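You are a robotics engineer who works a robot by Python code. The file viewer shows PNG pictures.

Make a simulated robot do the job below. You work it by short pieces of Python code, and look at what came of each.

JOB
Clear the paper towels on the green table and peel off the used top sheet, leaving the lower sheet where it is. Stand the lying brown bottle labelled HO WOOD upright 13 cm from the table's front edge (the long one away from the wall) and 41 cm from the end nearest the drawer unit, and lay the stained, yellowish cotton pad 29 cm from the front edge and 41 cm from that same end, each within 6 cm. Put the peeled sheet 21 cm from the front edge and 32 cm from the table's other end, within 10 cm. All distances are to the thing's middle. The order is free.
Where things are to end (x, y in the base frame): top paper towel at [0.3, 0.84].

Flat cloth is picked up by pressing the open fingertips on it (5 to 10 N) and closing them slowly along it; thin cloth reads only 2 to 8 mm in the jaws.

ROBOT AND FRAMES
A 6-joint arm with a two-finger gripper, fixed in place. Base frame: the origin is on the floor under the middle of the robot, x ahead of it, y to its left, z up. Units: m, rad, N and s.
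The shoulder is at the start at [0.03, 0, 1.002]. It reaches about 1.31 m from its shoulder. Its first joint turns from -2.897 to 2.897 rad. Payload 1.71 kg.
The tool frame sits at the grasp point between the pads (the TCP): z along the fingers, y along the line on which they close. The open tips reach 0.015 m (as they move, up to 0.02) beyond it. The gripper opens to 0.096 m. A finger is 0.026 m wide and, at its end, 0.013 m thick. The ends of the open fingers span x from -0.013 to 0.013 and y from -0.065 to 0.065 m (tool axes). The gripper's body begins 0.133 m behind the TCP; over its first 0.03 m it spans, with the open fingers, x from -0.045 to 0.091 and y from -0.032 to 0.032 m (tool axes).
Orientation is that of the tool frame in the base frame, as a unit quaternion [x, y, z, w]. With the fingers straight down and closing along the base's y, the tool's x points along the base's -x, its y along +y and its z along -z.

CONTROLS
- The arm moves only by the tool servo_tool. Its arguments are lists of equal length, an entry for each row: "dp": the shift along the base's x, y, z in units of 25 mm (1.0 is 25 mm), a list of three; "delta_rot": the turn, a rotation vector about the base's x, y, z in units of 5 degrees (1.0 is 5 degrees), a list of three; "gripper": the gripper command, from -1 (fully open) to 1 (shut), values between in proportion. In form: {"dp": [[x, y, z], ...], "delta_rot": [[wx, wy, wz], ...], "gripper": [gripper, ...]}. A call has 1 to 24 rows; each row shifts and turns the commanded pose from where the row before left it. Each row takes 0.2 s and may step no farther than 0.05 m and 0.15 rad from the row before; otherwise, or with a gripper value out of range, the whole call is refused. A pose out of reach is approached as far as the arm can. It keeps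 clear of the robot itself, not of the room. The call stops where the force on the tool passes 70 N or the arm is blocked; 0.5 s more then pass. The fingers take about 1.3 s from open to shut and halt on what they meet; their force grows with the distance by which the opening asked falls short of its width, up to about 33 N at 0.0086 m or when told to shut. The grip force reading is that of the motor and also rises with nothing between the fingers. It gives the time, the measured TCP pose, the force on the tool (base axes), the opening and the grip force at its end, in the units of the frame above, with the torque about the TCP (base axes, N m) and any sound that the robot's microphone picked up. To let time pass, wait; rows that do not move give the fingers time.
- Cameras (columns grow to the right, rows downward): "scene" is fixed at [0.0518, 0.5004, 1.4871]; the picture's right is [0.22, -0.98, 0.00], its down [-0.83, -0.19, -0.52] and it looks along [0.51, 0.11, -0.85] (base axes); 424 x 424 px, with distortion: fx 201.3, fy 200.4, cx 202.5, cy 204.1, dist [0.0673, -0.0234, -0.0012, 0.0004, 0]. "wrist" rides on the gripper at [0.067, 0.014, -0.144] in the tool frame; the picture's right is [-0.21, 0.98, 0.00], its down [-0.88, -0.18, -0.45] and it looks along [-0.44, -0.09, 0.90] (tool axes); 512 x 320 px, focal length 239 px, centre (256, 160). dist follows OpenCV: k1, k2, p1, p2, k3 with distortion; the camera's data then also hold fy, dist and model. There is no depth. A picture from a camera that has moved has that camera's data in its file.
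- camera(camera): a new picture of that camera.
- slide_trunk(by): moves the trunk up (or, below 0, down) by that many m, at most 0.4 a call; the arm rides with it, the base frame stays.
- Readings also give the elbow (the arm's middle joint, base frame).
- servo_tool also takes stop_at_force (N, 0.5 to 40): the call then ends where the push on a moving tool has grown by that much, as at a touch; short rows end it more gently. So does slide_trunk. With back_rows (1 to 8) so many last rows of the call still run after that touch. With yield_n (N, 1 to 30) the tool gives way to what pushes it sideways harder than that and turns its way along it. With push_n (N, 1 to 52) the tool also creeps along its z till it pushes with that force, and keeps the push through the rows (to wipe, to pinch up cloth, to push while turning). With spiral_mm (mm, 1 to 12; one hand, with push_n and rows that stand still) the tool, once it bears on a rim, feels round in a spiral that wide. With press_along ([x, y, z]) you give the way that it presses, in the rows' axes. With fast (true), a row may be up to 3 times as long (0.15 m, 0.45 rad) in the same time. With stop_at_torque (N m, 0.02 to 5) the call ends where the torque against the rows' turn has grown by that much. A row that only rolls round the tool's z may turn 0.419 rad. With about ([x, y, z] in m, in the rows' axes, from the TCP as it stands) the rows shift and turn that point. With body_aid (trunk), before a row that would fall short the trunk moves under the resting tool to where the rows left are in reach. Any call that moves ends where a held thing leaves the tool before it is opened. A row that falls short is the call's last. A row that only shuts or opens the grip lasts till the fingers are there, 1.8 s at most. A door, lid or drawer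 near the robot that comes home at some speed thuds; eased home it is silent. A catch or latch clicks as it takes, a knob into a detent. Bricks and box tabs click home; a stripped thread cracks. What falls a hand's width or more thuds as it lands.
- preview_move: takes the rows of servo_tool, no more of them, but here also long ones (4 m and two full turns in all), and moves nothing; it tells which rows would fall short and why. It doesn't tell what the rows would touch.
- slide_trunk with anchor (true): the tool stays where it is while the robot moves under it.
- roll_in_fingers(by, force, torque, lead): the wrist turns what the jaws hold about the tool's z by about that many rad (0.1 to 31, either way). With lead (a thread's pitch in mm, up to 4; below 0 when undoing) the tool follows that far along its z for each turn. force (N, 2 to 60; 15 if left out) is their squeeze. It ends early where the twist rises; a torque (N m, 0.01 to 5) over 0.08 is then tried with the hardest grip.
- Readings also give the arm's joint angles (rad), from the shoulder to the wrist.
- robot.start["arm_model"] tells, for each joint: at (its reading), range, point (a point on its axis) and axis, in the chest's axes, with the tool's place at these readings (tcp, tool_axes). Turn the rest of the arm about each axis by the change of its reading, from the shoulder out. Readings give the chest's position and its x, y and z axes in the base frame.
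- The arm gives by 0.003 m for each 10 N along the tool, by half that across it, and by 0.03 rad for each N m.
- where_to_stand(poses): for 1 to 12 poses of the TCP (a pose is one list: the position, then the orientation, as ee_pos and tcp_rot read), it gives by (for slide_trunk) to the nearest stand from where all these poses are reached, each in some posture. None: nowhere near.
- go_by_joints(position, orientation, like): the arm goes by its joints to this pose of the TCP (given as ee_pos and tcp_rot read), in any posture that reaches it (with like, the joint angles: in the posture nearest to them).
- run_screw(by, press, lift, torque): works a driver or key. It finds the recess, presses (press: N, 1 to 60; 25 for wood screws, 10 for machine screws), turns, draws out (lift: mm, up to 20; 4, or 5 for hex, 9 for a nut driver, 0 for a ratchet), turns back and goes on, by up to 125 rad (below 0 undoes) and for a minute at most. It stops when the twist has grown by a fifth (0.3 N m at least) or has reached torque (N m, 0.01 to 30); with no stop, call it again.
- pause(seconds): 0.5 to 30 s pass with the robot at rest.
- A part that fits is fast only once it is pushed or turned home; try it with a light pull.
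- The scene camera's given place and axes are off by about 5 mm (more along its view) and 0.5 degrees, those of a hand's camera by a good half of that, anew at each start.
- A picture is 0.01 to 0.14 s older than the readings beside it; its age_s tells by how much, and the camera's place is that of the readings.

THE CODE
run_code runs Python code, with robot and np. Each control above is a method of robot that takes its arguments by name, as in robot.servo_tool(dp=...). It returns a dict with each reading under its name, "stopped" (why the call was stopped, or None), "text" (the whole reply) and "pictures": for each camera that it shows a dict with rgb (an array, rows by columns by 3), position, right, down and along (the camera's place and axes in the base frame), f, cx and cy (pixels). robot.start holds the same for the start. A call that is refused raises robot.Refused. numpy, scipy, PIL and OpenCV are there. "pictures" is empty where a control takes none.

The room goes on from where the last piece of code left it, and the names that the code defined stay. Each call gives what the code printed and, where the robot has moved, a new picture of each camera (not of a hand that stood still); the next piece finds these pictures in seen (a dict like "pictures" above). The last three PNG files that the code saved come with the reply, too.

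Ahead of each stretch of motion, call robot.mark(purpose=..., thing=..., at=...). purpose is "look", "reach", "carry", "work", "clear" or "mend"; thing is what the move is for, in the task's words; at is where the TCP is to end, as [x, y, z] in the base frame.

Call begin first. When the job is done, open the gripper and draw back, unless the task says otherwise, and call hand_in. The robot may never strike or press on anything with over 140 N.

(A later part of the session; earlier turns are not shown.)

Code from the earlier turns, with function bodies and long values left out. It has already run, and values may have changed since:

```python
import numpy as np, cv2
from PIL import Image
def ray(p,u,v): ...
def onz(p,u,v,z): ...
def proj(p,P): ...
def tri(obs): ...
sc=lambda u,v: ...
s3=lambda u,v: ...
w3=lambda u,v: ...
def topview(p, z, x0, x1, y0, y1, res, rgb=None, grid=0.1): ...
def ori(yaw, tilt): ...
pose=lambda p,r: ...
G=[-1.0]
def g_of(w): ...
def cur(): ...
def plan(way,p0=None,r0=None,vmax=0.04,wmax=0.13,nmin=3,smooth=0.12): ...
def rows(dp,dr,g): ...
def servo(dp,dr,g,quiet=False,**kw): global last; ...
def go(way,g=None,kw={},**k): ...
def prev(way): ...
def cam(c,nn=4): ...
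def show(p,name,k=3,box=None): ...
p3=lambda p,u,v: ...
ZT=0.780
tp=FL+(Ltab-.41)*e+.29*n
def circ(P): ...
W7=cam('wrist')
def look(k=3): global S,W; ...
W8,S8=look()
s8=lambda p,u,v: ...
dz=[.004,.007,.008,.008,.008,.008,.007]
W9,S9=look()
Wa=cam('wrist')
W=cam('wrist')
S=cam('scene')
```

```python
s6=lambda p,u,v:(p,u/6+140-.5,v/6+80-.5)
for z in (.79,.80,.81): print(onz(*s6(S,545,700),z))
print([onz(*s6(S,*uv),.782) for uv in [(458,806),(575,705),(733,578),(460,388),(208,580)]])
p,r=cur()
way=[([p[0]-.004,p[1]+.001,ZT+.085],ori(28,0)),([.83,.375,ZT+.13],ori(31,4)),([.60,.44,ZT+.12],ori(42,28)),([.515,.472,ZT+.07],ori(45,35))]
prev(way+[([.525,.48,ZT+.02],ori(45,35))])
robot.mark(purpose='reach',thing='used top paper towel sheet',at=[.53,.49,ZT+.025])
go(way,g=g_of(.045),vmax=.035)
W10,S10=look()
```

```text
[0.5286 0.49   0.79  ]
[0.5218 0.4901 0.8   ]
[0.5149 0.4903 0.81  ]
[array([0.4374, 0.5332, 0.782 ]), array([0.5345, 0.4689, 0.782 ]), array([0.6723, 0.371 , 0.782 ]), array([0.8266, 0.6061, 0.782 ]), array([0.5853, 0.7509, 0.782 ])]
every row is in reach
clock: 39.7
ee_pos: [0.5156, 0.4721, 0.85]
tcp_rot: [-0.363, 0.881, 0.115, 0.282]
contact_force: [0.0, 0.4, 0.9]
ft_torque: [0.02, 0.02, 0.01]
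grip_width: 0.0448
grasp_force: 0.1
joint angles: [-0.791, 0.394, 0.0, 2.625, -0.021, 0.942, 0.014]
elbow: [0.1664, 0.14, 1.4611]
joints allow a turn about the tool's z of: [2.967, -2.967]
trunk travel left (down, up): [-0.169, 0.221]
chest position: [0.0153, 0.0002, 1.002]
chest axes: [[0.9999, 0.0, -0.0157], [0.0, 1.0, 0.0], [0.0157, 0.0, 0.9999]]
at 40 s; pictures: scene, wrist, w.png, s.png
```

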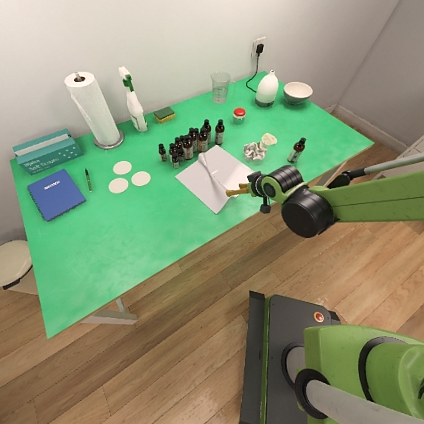

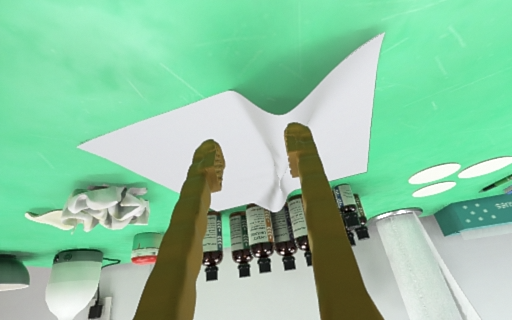

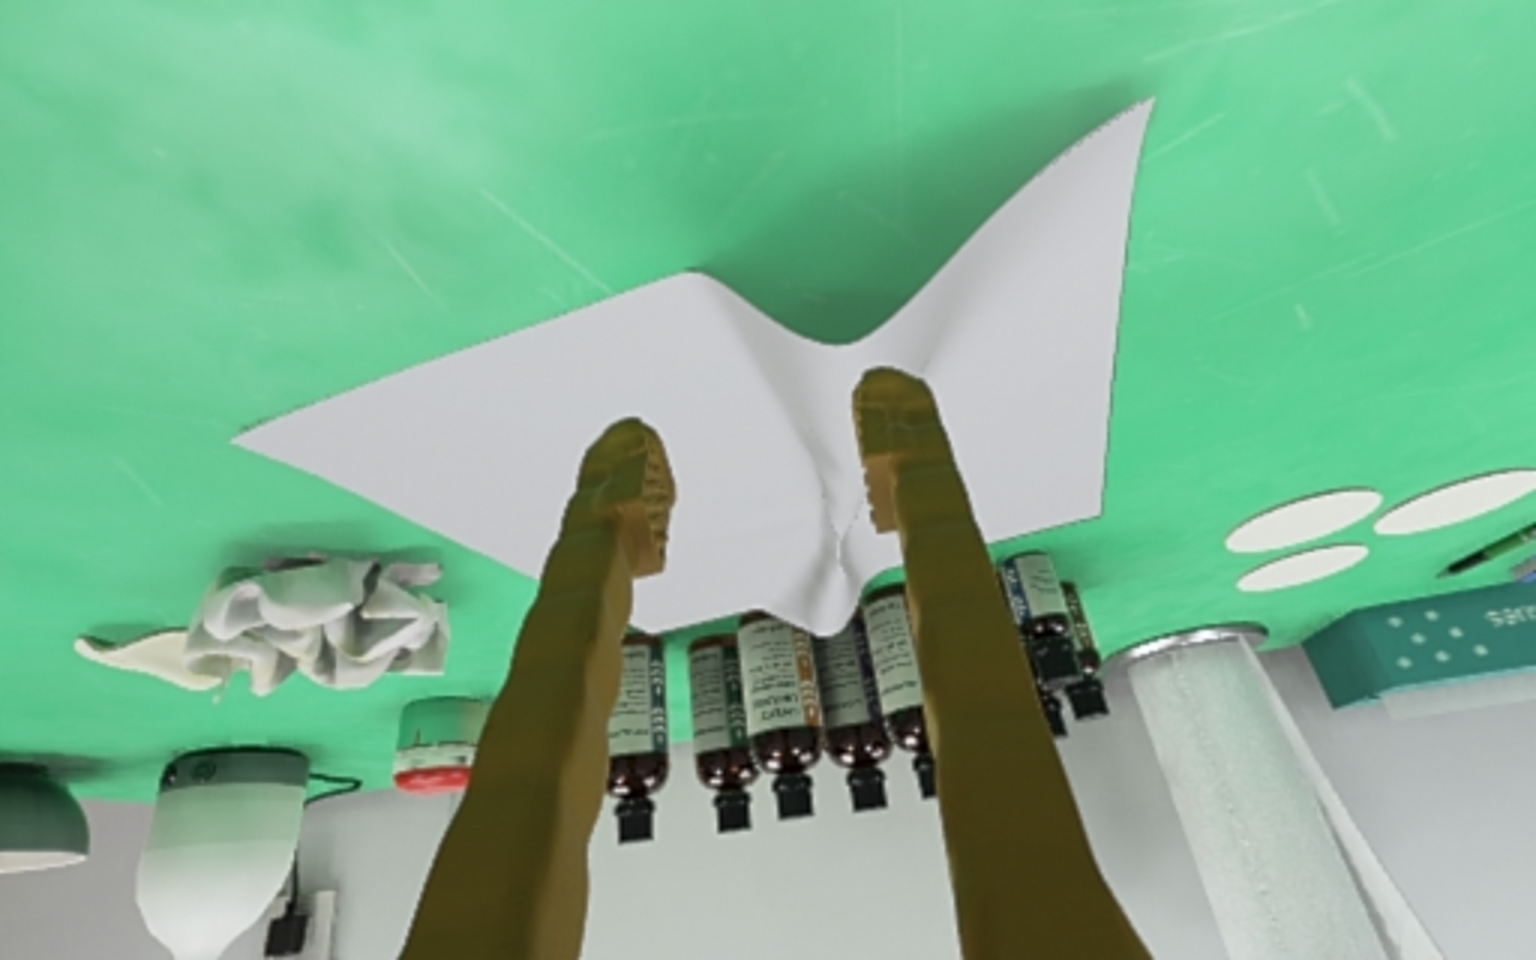

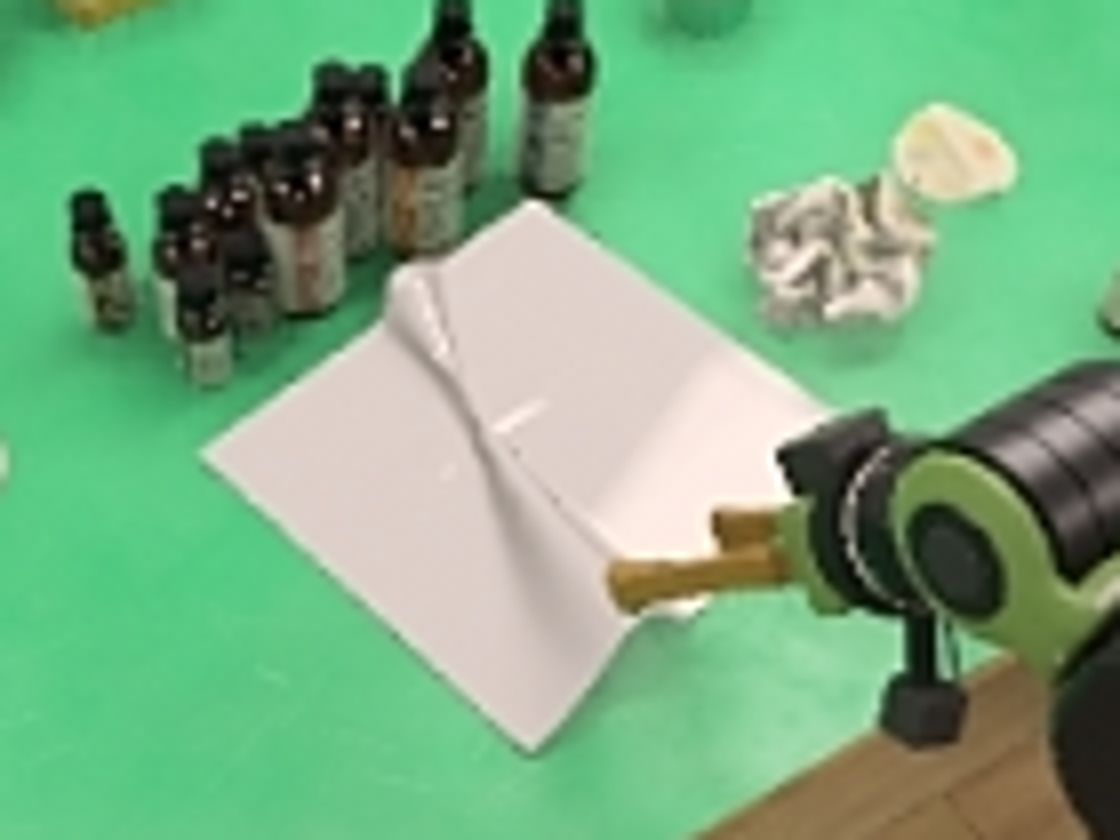

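```python
W10=cam('wrist',10)
def showr(p,name,k,box):
    im=p['rgb'][box[1]:box[3],box[0]:box[2]][::-1,::-1]
    Image.fromarray(im.copy()).resize((im.shape[1]*k,im.shape[0]*k),Image.BICUBIC).save(name)
showr(W10,'a.png',8,(210,20,400,140))
q=dict(W10);q['rgb']=np.clip((W10['rgb'].astype(float)-150)*3.5,0,255).astype(np.uint8)
show(q,'b.png',9,(220,80,330,220))
show(W10,'c.png',10,(10,120,160,240))
print('crest front',tri([p3(W10,838,345),s8(S9,650,607)]))
print('FL',tri([p3(W10,1155,97),s8(S9,532,757)]))
print('FR',tri([p3(W10,229,441),s8(S9,897,451)]),tri([p3(W10,229,441),p3(W9,11,17)]))
print('BL',tri([p3(W10,1101,516),s8(S9,198,455)]),tri([p3(W10,1101,516),p3(W9,1184,416)]))
print('valley',tri([p3(W10,695,270),s8(S9,686,620)]))
print('pinch',tri([p3(W10,840,550),s8(S9,478,415)]))
```

```text
crest front (array([0.5091, 0.49  , 0.8175]), [0.003973678818317361, 0.0039736788183173475])
FL (array([0.4326, 0.5314, 0.7842]), [0.0023038881124865422, 0.002303888112486484])
FR (array([0.6787, 0.3678, 0.7751]), [0.0020291866440939445, 0.0020291866440939944]) (array([0.6644, 0.367 , 0.7835]), [0.0002767285635411107, 0.00027672856354117])
BL (array([0.5838, 0.7508, 0.78  ]), [0.0015497333968526193, 0.00154973339685272]) (array([0.5792, 0.7444, 0.7819]), [0.0002216240184995778, 0.00022162401849959415])
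valley (array([0.5372, 0.4693, 0.7742]), [0.0021169084326303246, 0.0021169084326304382])
pinch (array([0.6324, 0.6008, 0.8005]), [0.0005986322402789687, 0.0005986322402789284])
at 40 s; pictures: a.png, b.png, c.png
```

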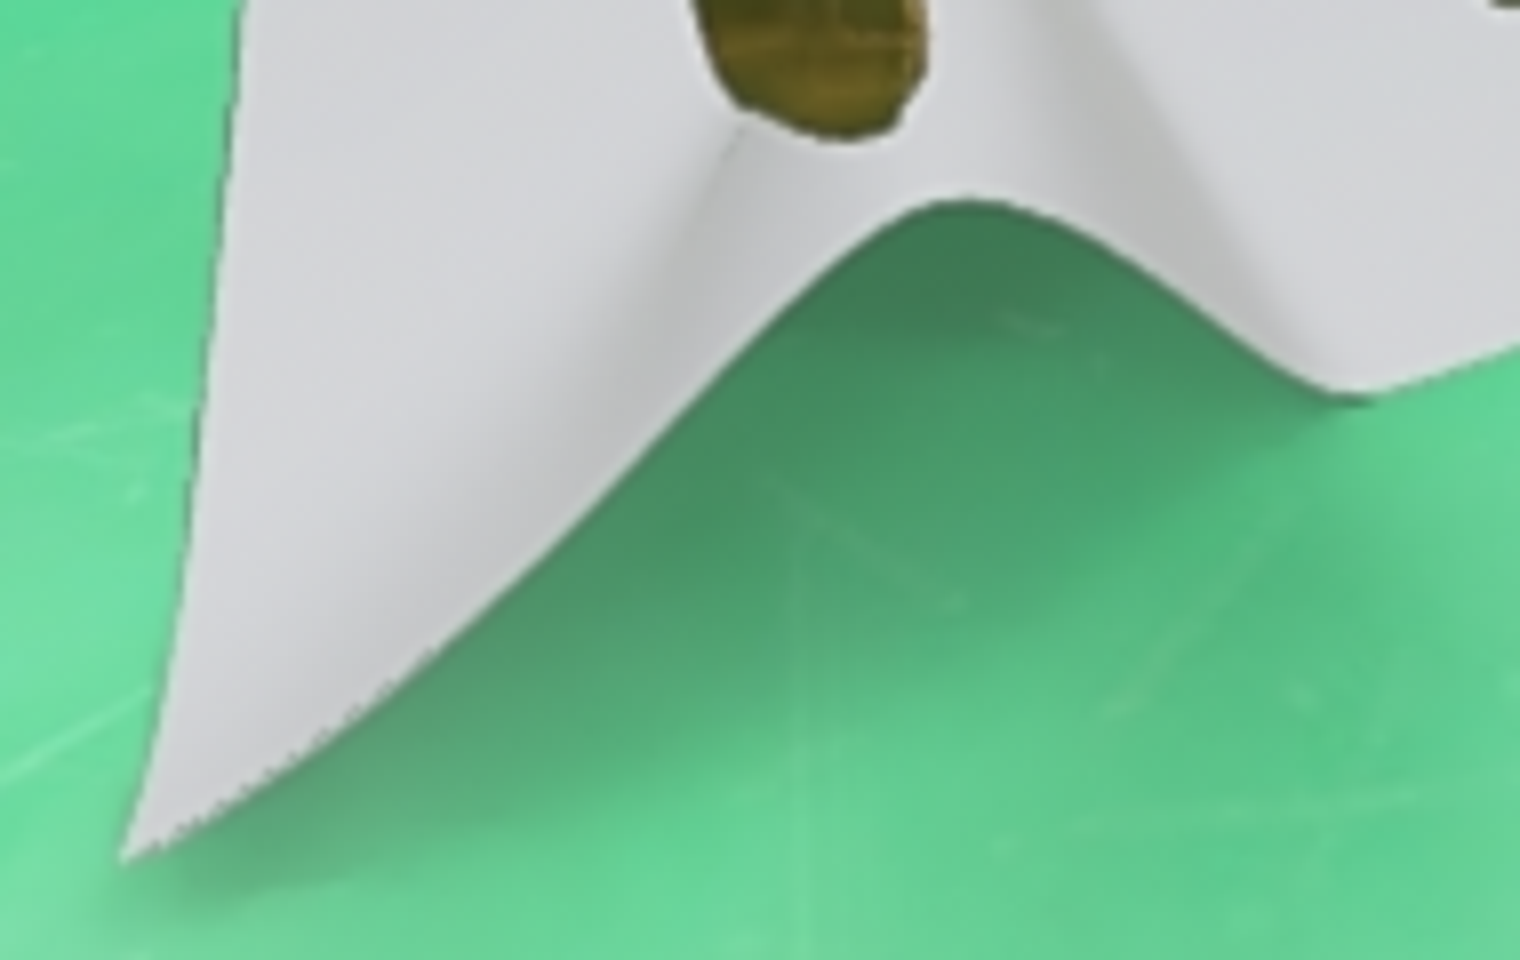

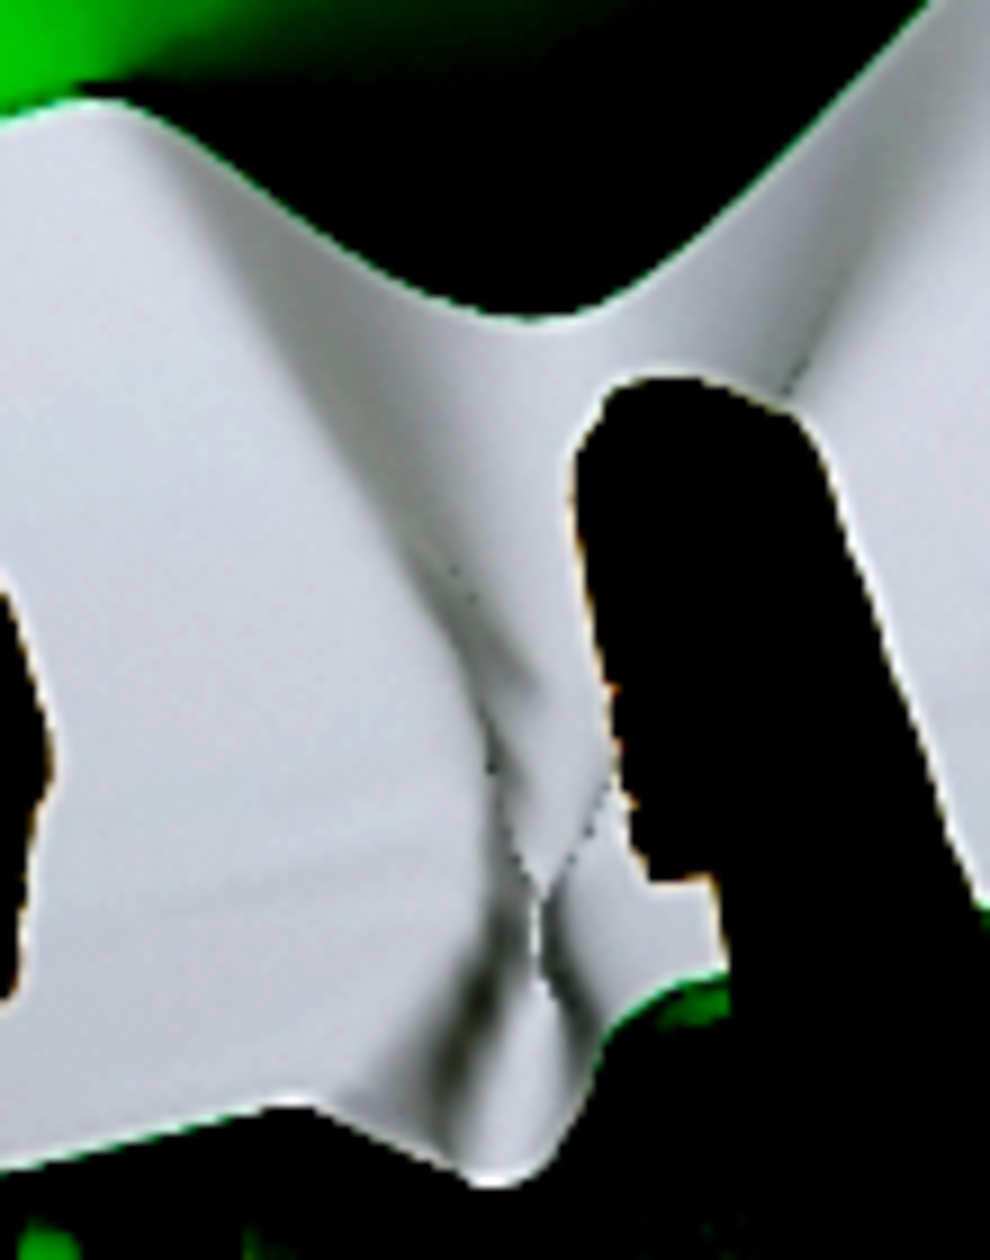

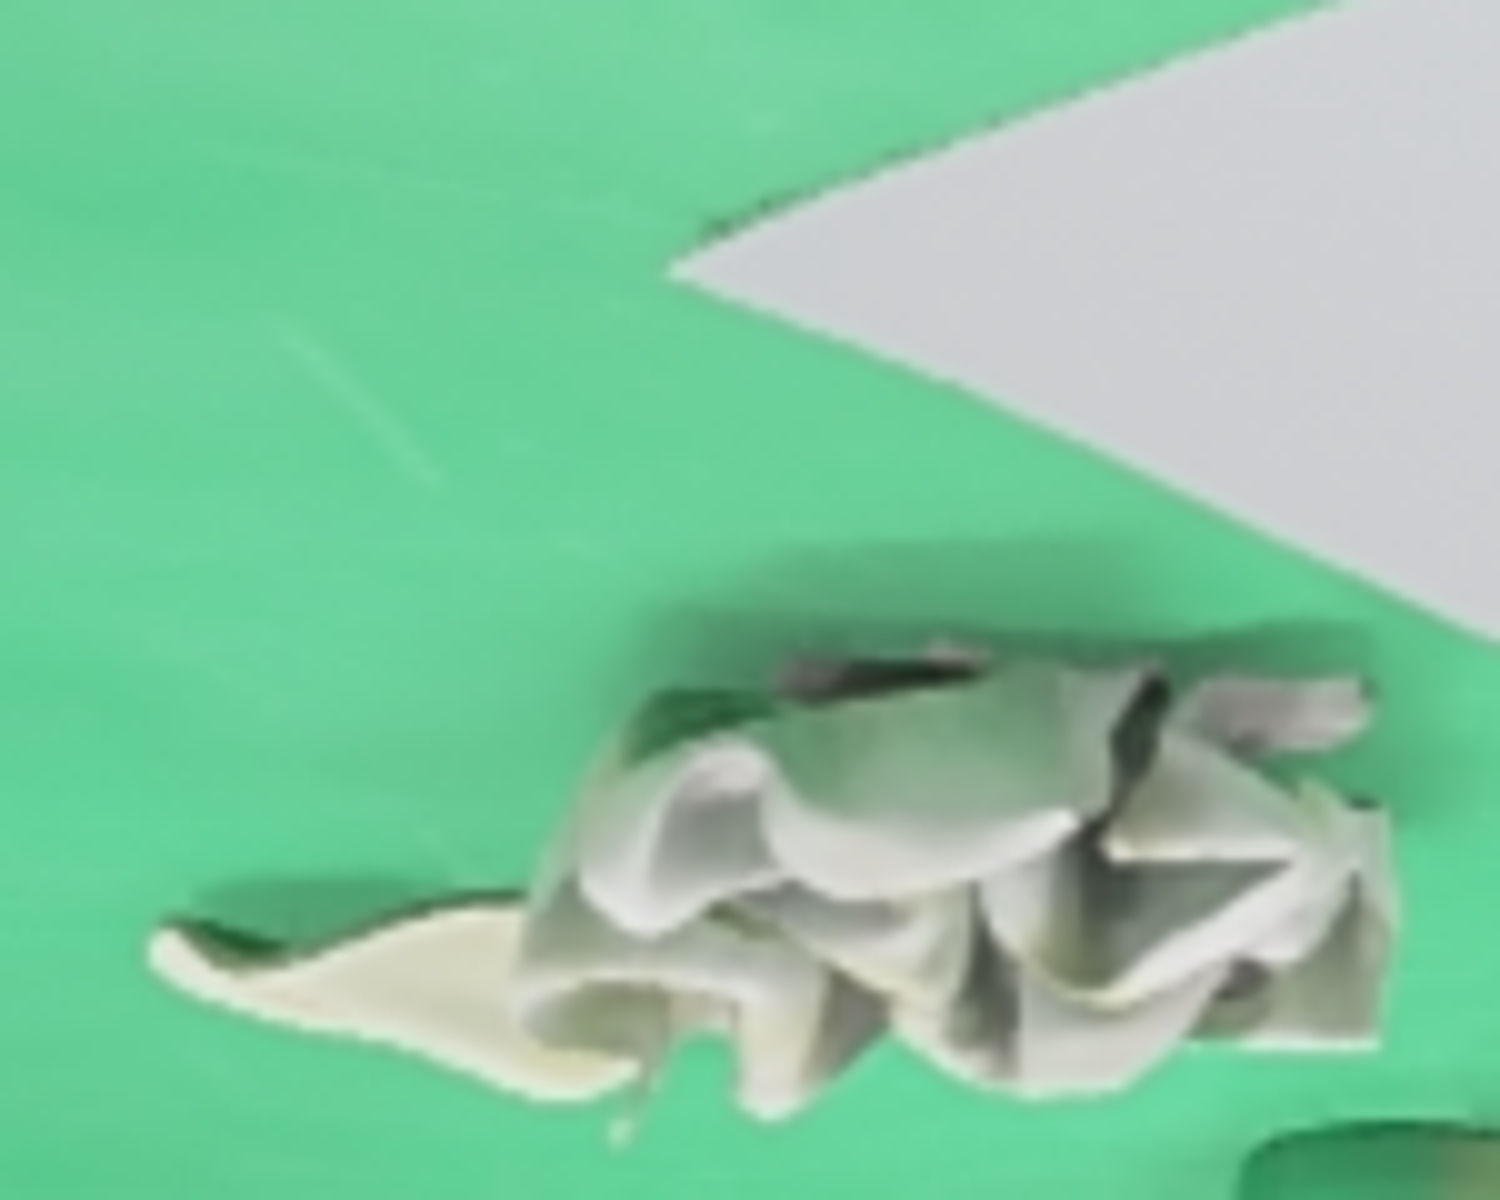

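```python
rs=ori(44,35)
gp=np.array([.5215,.5055,.809])
robot.mark(purpose='reach',thing='used top paper towel sheet',at=gp.tolist())
go([(gp+[-.002,-.003,.028],rs),(gp,rs)],g=g_of(.05),vmax=.012)
Wb=cam('wrist');showr(Wb,'w0.png',3,(0,0,512,320))
gs=[g_of(w) for w in (.043,.036,.029,.022,.016,.011)]
servo(np.zeros((len(gs),3)),np.zeros((len(gs),3)),gs)
def look(box=(0,0,512,320),k=3):
    global W,S
    W=cam('wrist');showr(W,'w.png',k,box);S=cam('scene');show(S,'s.png',8,(150,120,290,225));return W,S
W11,S11=look()
```

```text
clock: 41.5
ee_pos: [0.5206, 0.5045, 0.8089]
tcp_rot: [-0.358, 0.885, 0.114, 0.276]
contact_force: [0.8, 0.0, 1.0]
ft_torque: [0.06, 0.02, -0.03]
grip_width: 0.0501
grasp_force: 0.1
joint angles: [-0.826, 0.517, 0.0, 2.688, -0.045, 0.951, 0.066]
elbow: [0.1968, 0.182, 1.4368]
joints allow a turn about the tool's z of: [2.967, -2.967]
trunk travel left (down, up): [-0.169, 0.221]
chest position: [0.0154, 0.0004, 1.002]
chest axes: [[0.9999, 0.0, -0.0157], [0.0, 1.0, -0.0001], [0.0157, 0.0001, 0.9999]]
clock: 67.1
ee_pos: [0.5202, 0.5065, 0.8089]
tcp_rot: [-0.356, 0.885, 0.111, 0.278]
contact_force: [-0.1, 0.9, -0.1]
mean force: [0.09, 0.0, 0.08]
ft_torque: [-0.02, 0.02, 0.01]
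grip_width: 0.0108
grasp_force: 0.6
joint angles: [-0.831, 0.517, 0.0, 2.684, -0.059, 0.953, 0.08]
elbow: [0.1986, 0.1844, 1.4334]
joints allow a turn about the tool's z of: [2.967, -2.967]
trunk travel left (down, up): [-0.169, 0.221]
chest position: [0.0153, 0.0003, 1.002]
chest axes: [[0.9999, 0.0, -0.0157], [0.0, 1.0, -0.0001], [0.0157, 0.0001, 0.9999]]
at 67 s; pictures: scene, wrist, w0.png, w.png, s.png
```

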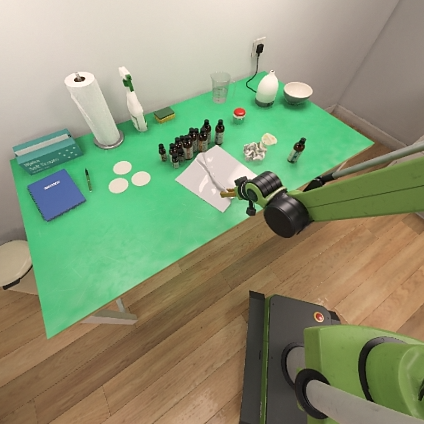

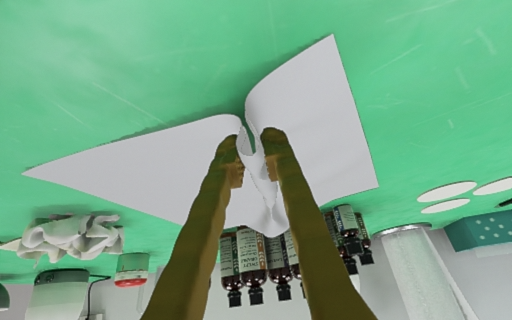

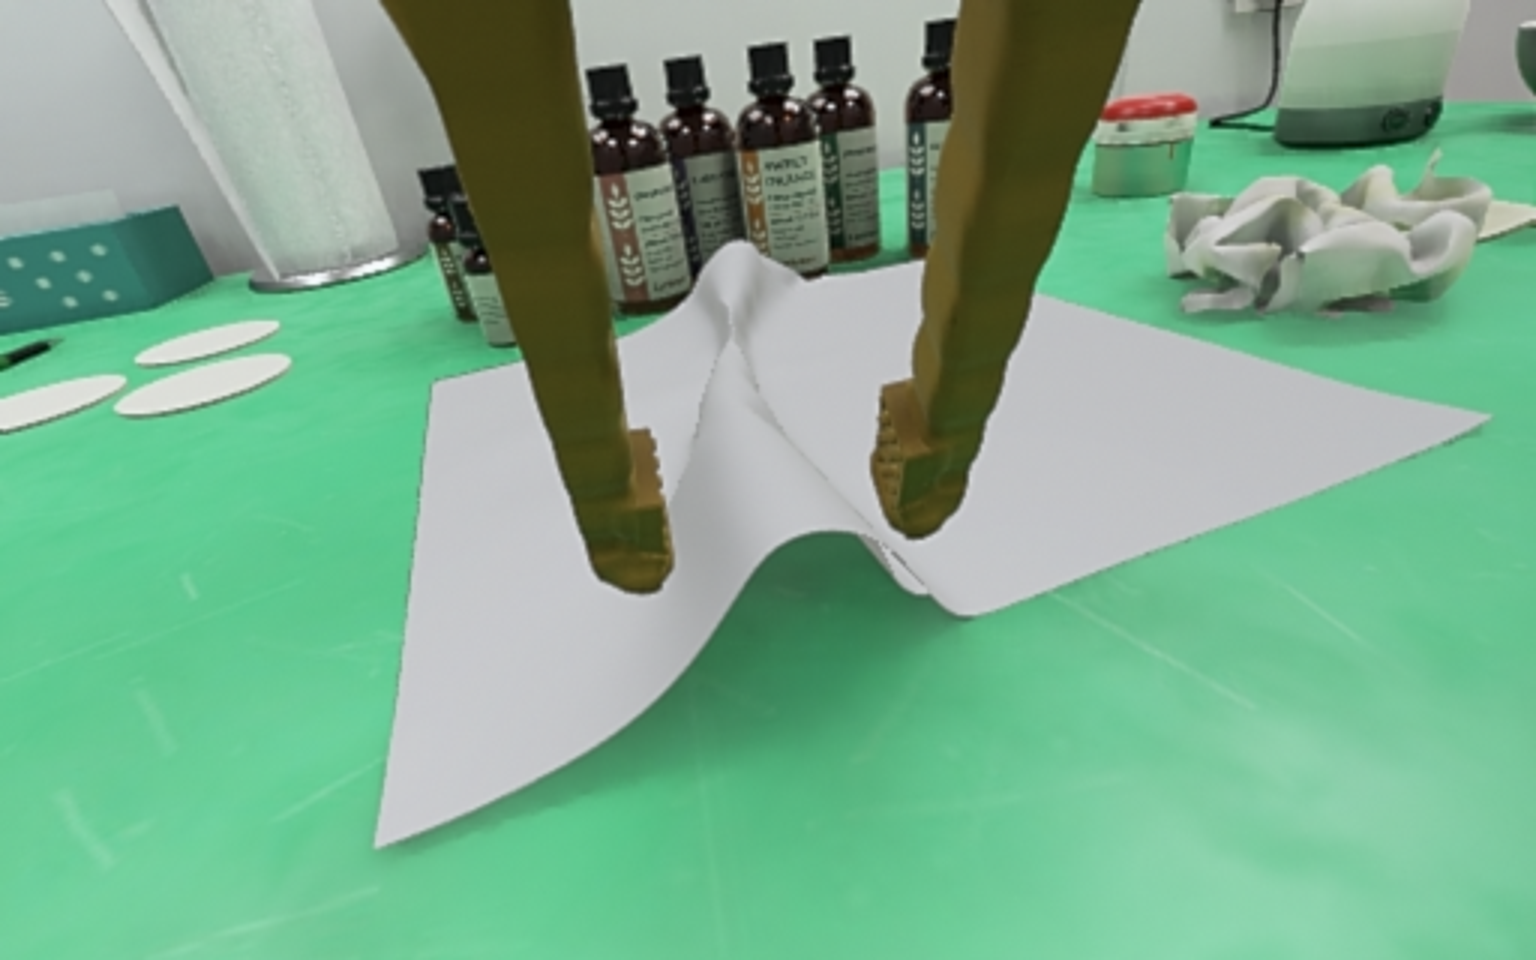

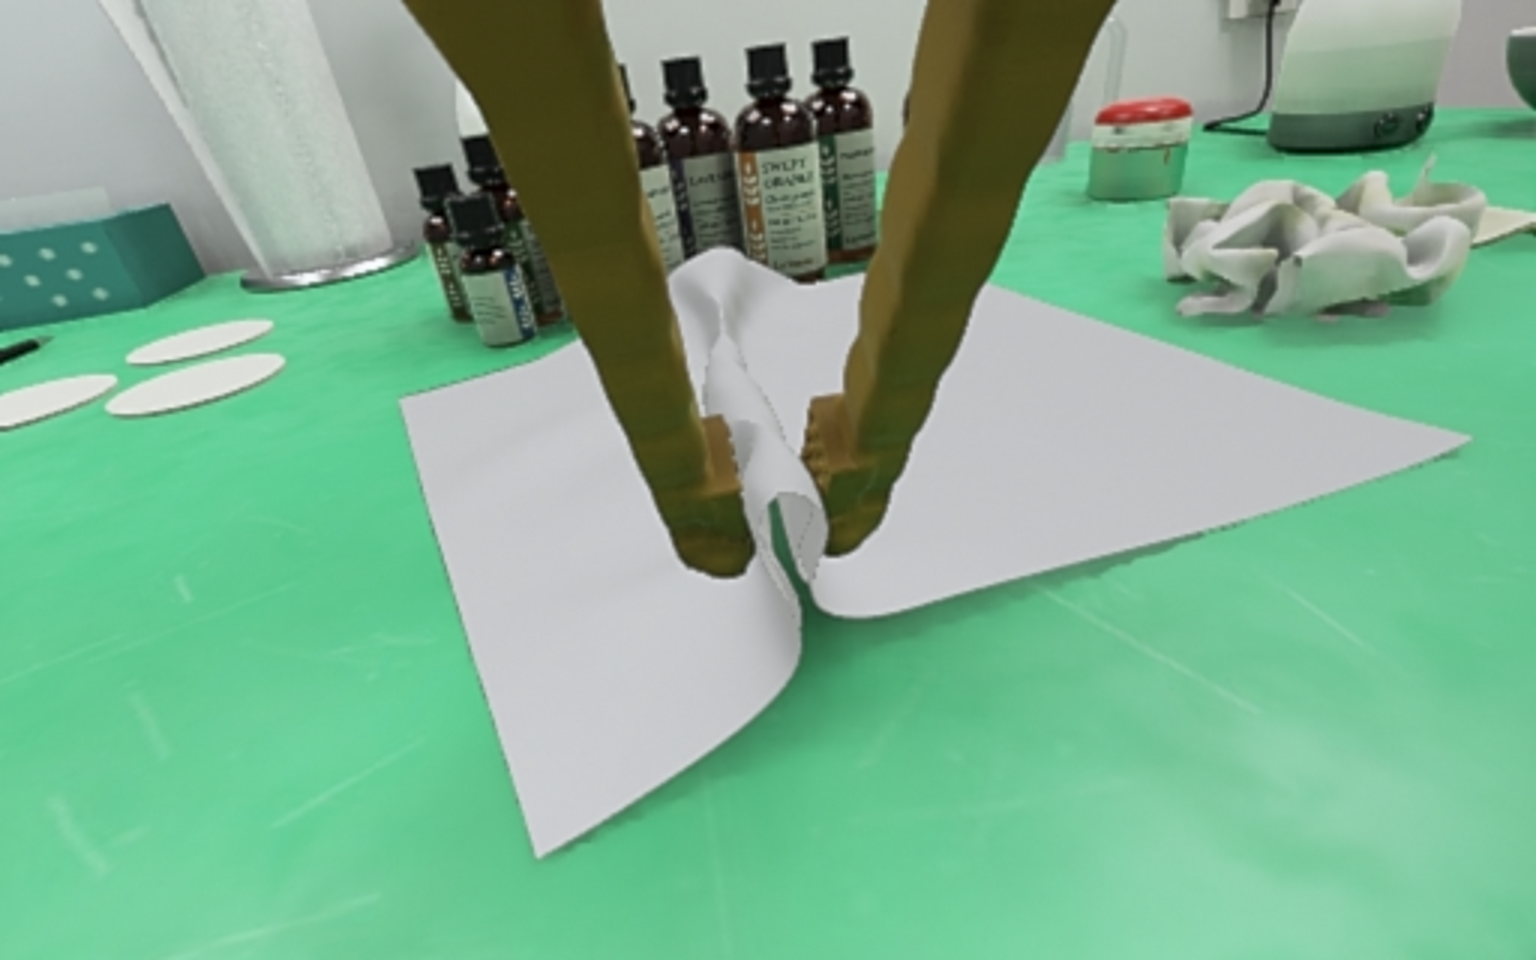

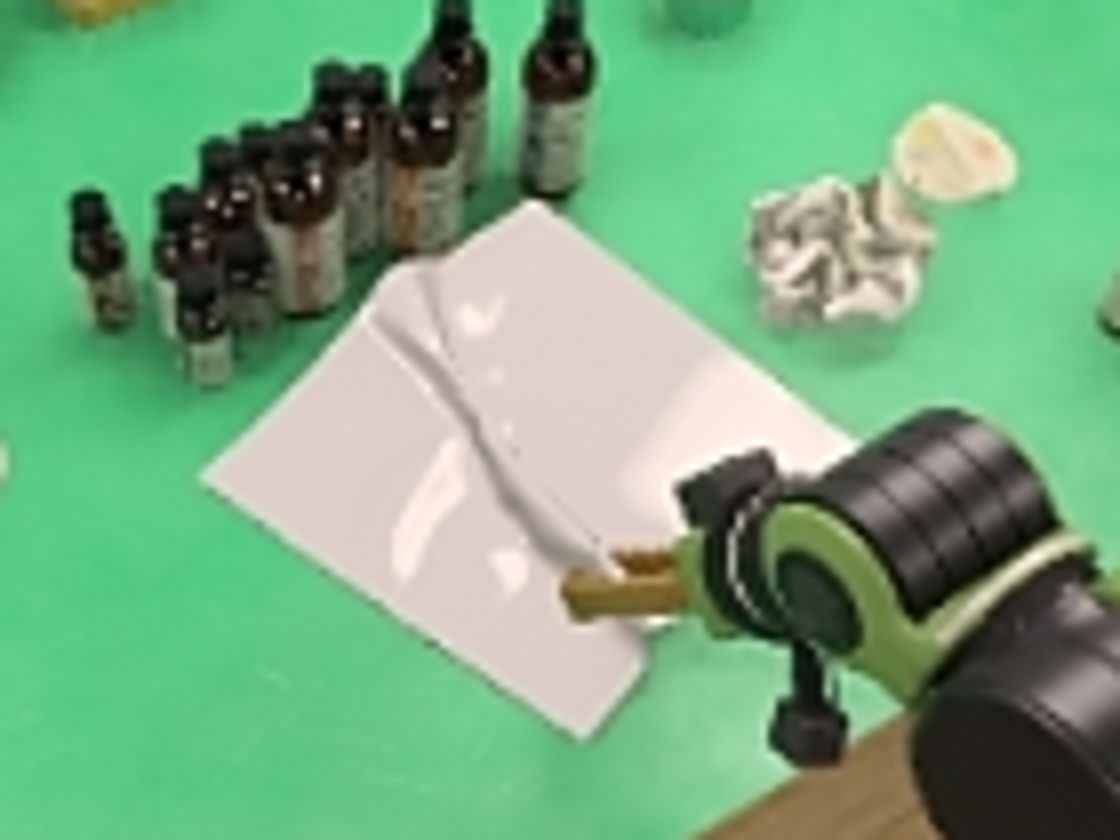

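```python
showr(W11,'w0.png',10,(200,90,310,190))
robot.mark(purpose='work',thing='used top paper towel sheet: peel it from the lower sheet',at=[.522,.508,.85])
p,r=cur()
go([(p+[.002,.002,.032],r)],vmax=.006)
def look(box=(0,0,512,320),k=3):
    global W,S
    W=robot.camera(camera='wrist')['pictures']['wrist'];showr(W,'w.png',k,box);showr(W,'wz.png',8,(185,60,325,190));return W
W12=look()
```

```text
clock: 68.9
ee_pos: [0.5225, 0.507, 0.8407]
tcp_rot: [-0.356, 0.885, 0.111, 0.278]
contact_force: [0.5, 0.1, -0.1]
ft_torque: [-0.03, 0.03, 0.0]
grip_width: 0.0108
grasp_force: 0.1
joint angles: [-0.831, 0.45, 0.0, 2.608, -0.059, 0.953, 0.082]
elbow: [0.1777, 0.1628, 1.4527]
joints allow a turn about the tool's z of: [2.967, -2.967]
trunk travel left (down, up): [-0.169, 0.221]
chest position: [0.0155, 0.0005, 1.0031]
chest axes: [[0.9999, 0.0, -0.0156], [0.0, 1.0, 0.0], [0.0156, 0.0, 0.9999]]
at 69 s; pictures: scene, wrist, w0.png, w.png, wz.png
```

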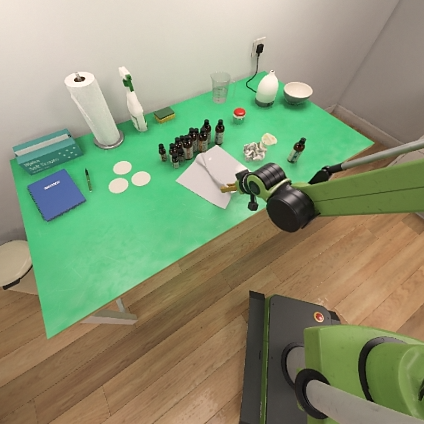

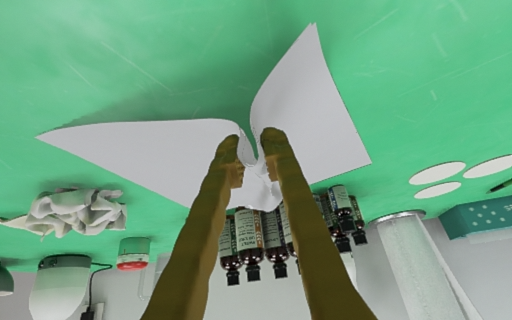

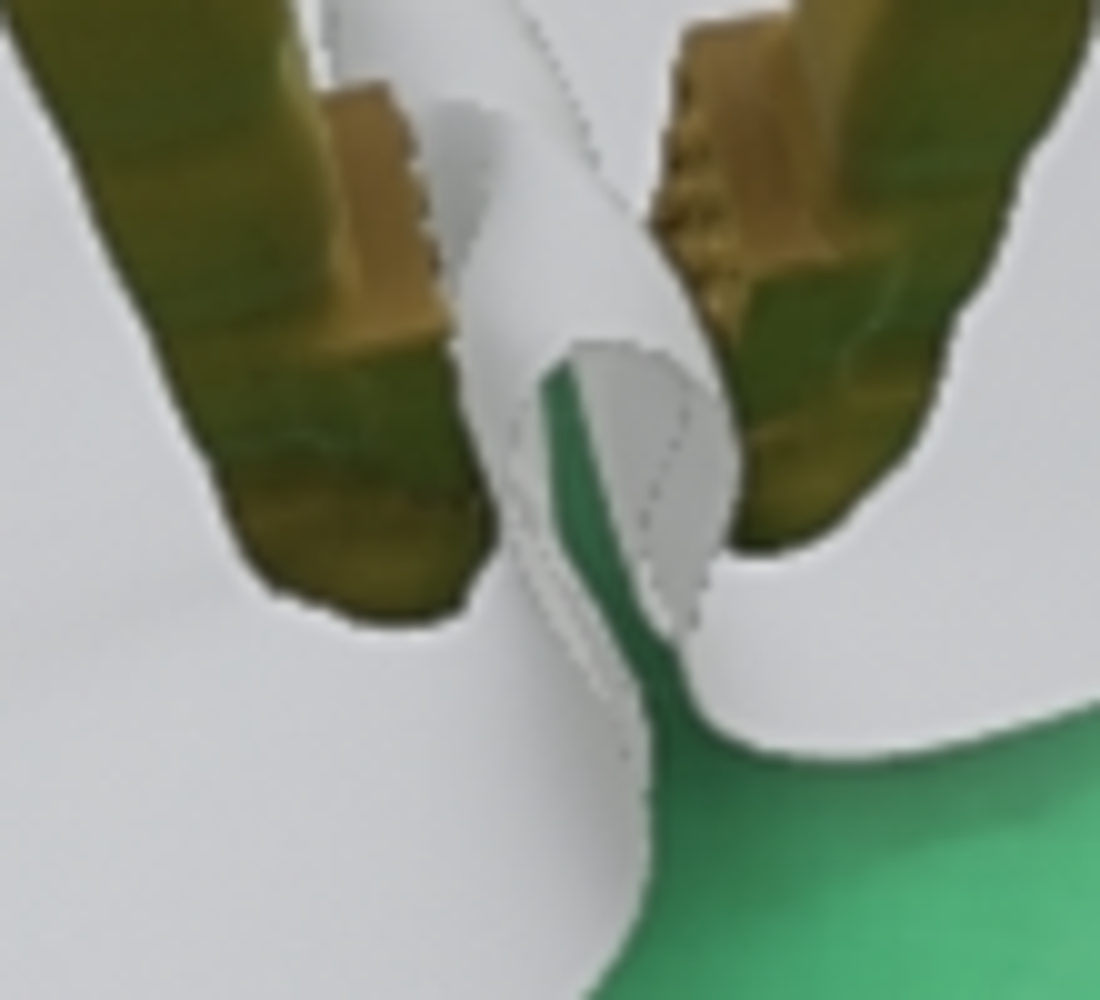

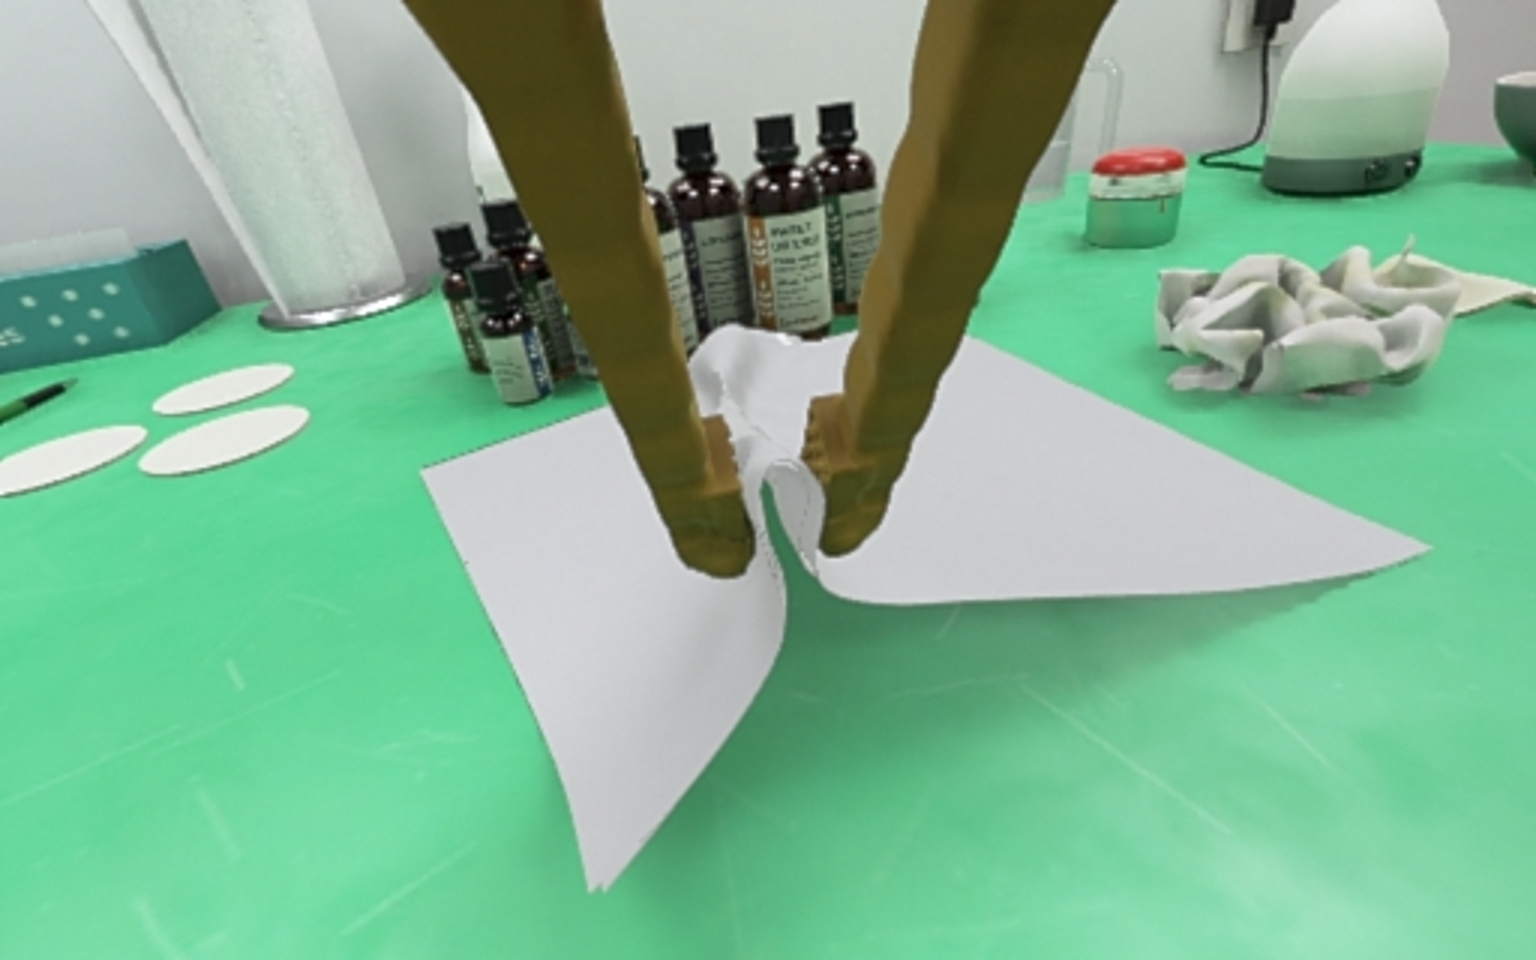

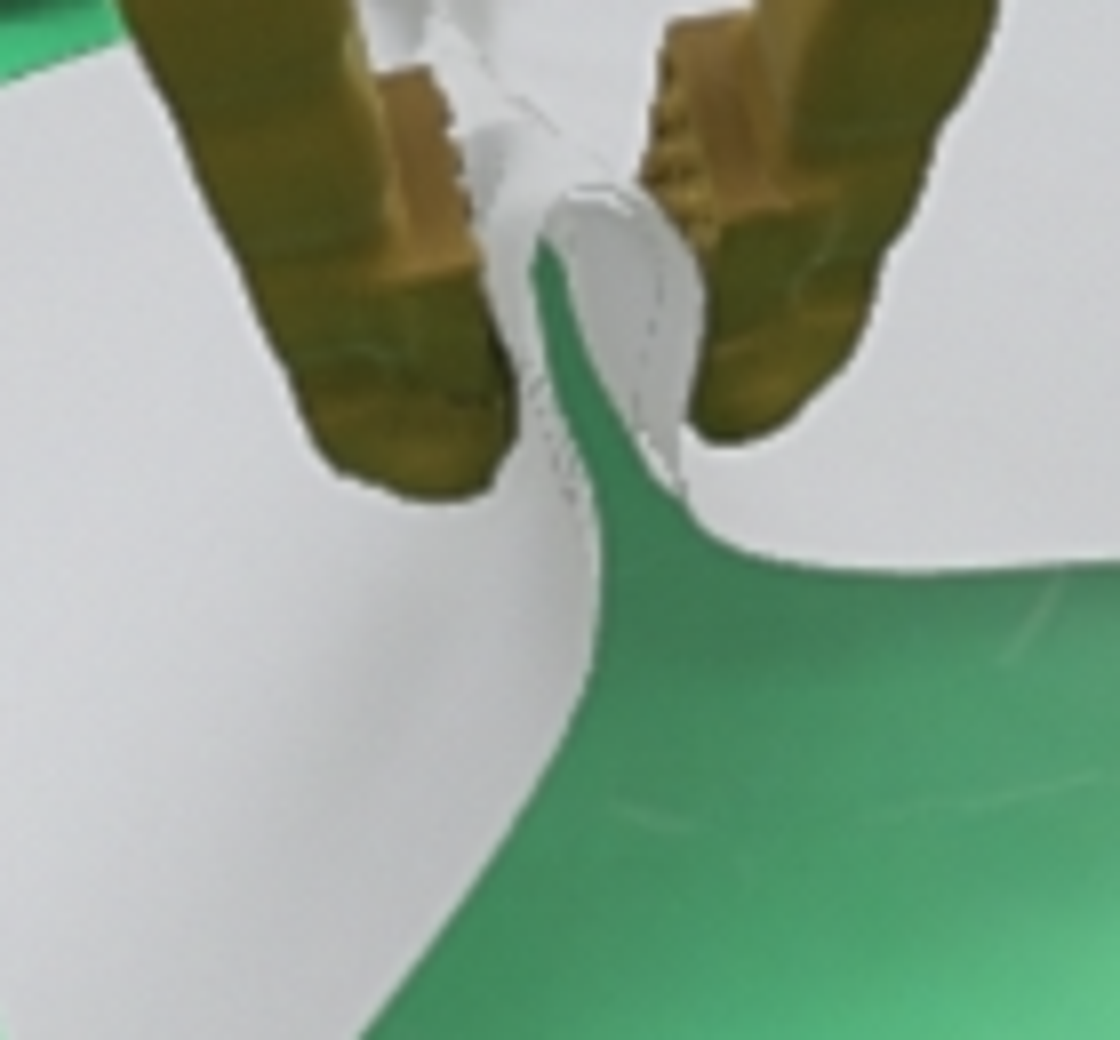

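```python
p,r=cur()
go([(p+[.002,.002,.014],r)],g=g_of(.0145),vmax=.005)
W13=look()
```

```text
clock: 70.0
ee_pos: [0.5261, 0.5081, 0.8558]
tcp_rot: [-0.357, 0.885, 0.111, 0.277]
contact_force: [0.0, -0.7, 0.4]
ft_torque: [0.01, -0.01, -0.02]
grip_width: 0.0145
grasp_force: 0.2
joint angles: [-0.829, 0.426, 0.0, 2.569, -0.058, 0.955, 0.079]
elbow: [0.1693, 0.151, 1.4584]
joints allow a turn about the tool's z of: [2.967, -2.967]
trunk travel left (down, up): [-0.169, 0.221]
chest position: [0.0155, 0.0006, 1.0031]
chest axes: [[0.9999, 0.0, -0.0156], [0.0, 1.0, 0.0], [0.0156, 0.0, 0.9999]]
at 70 s; pictures: scene, wrist, w.png, wz.png
```

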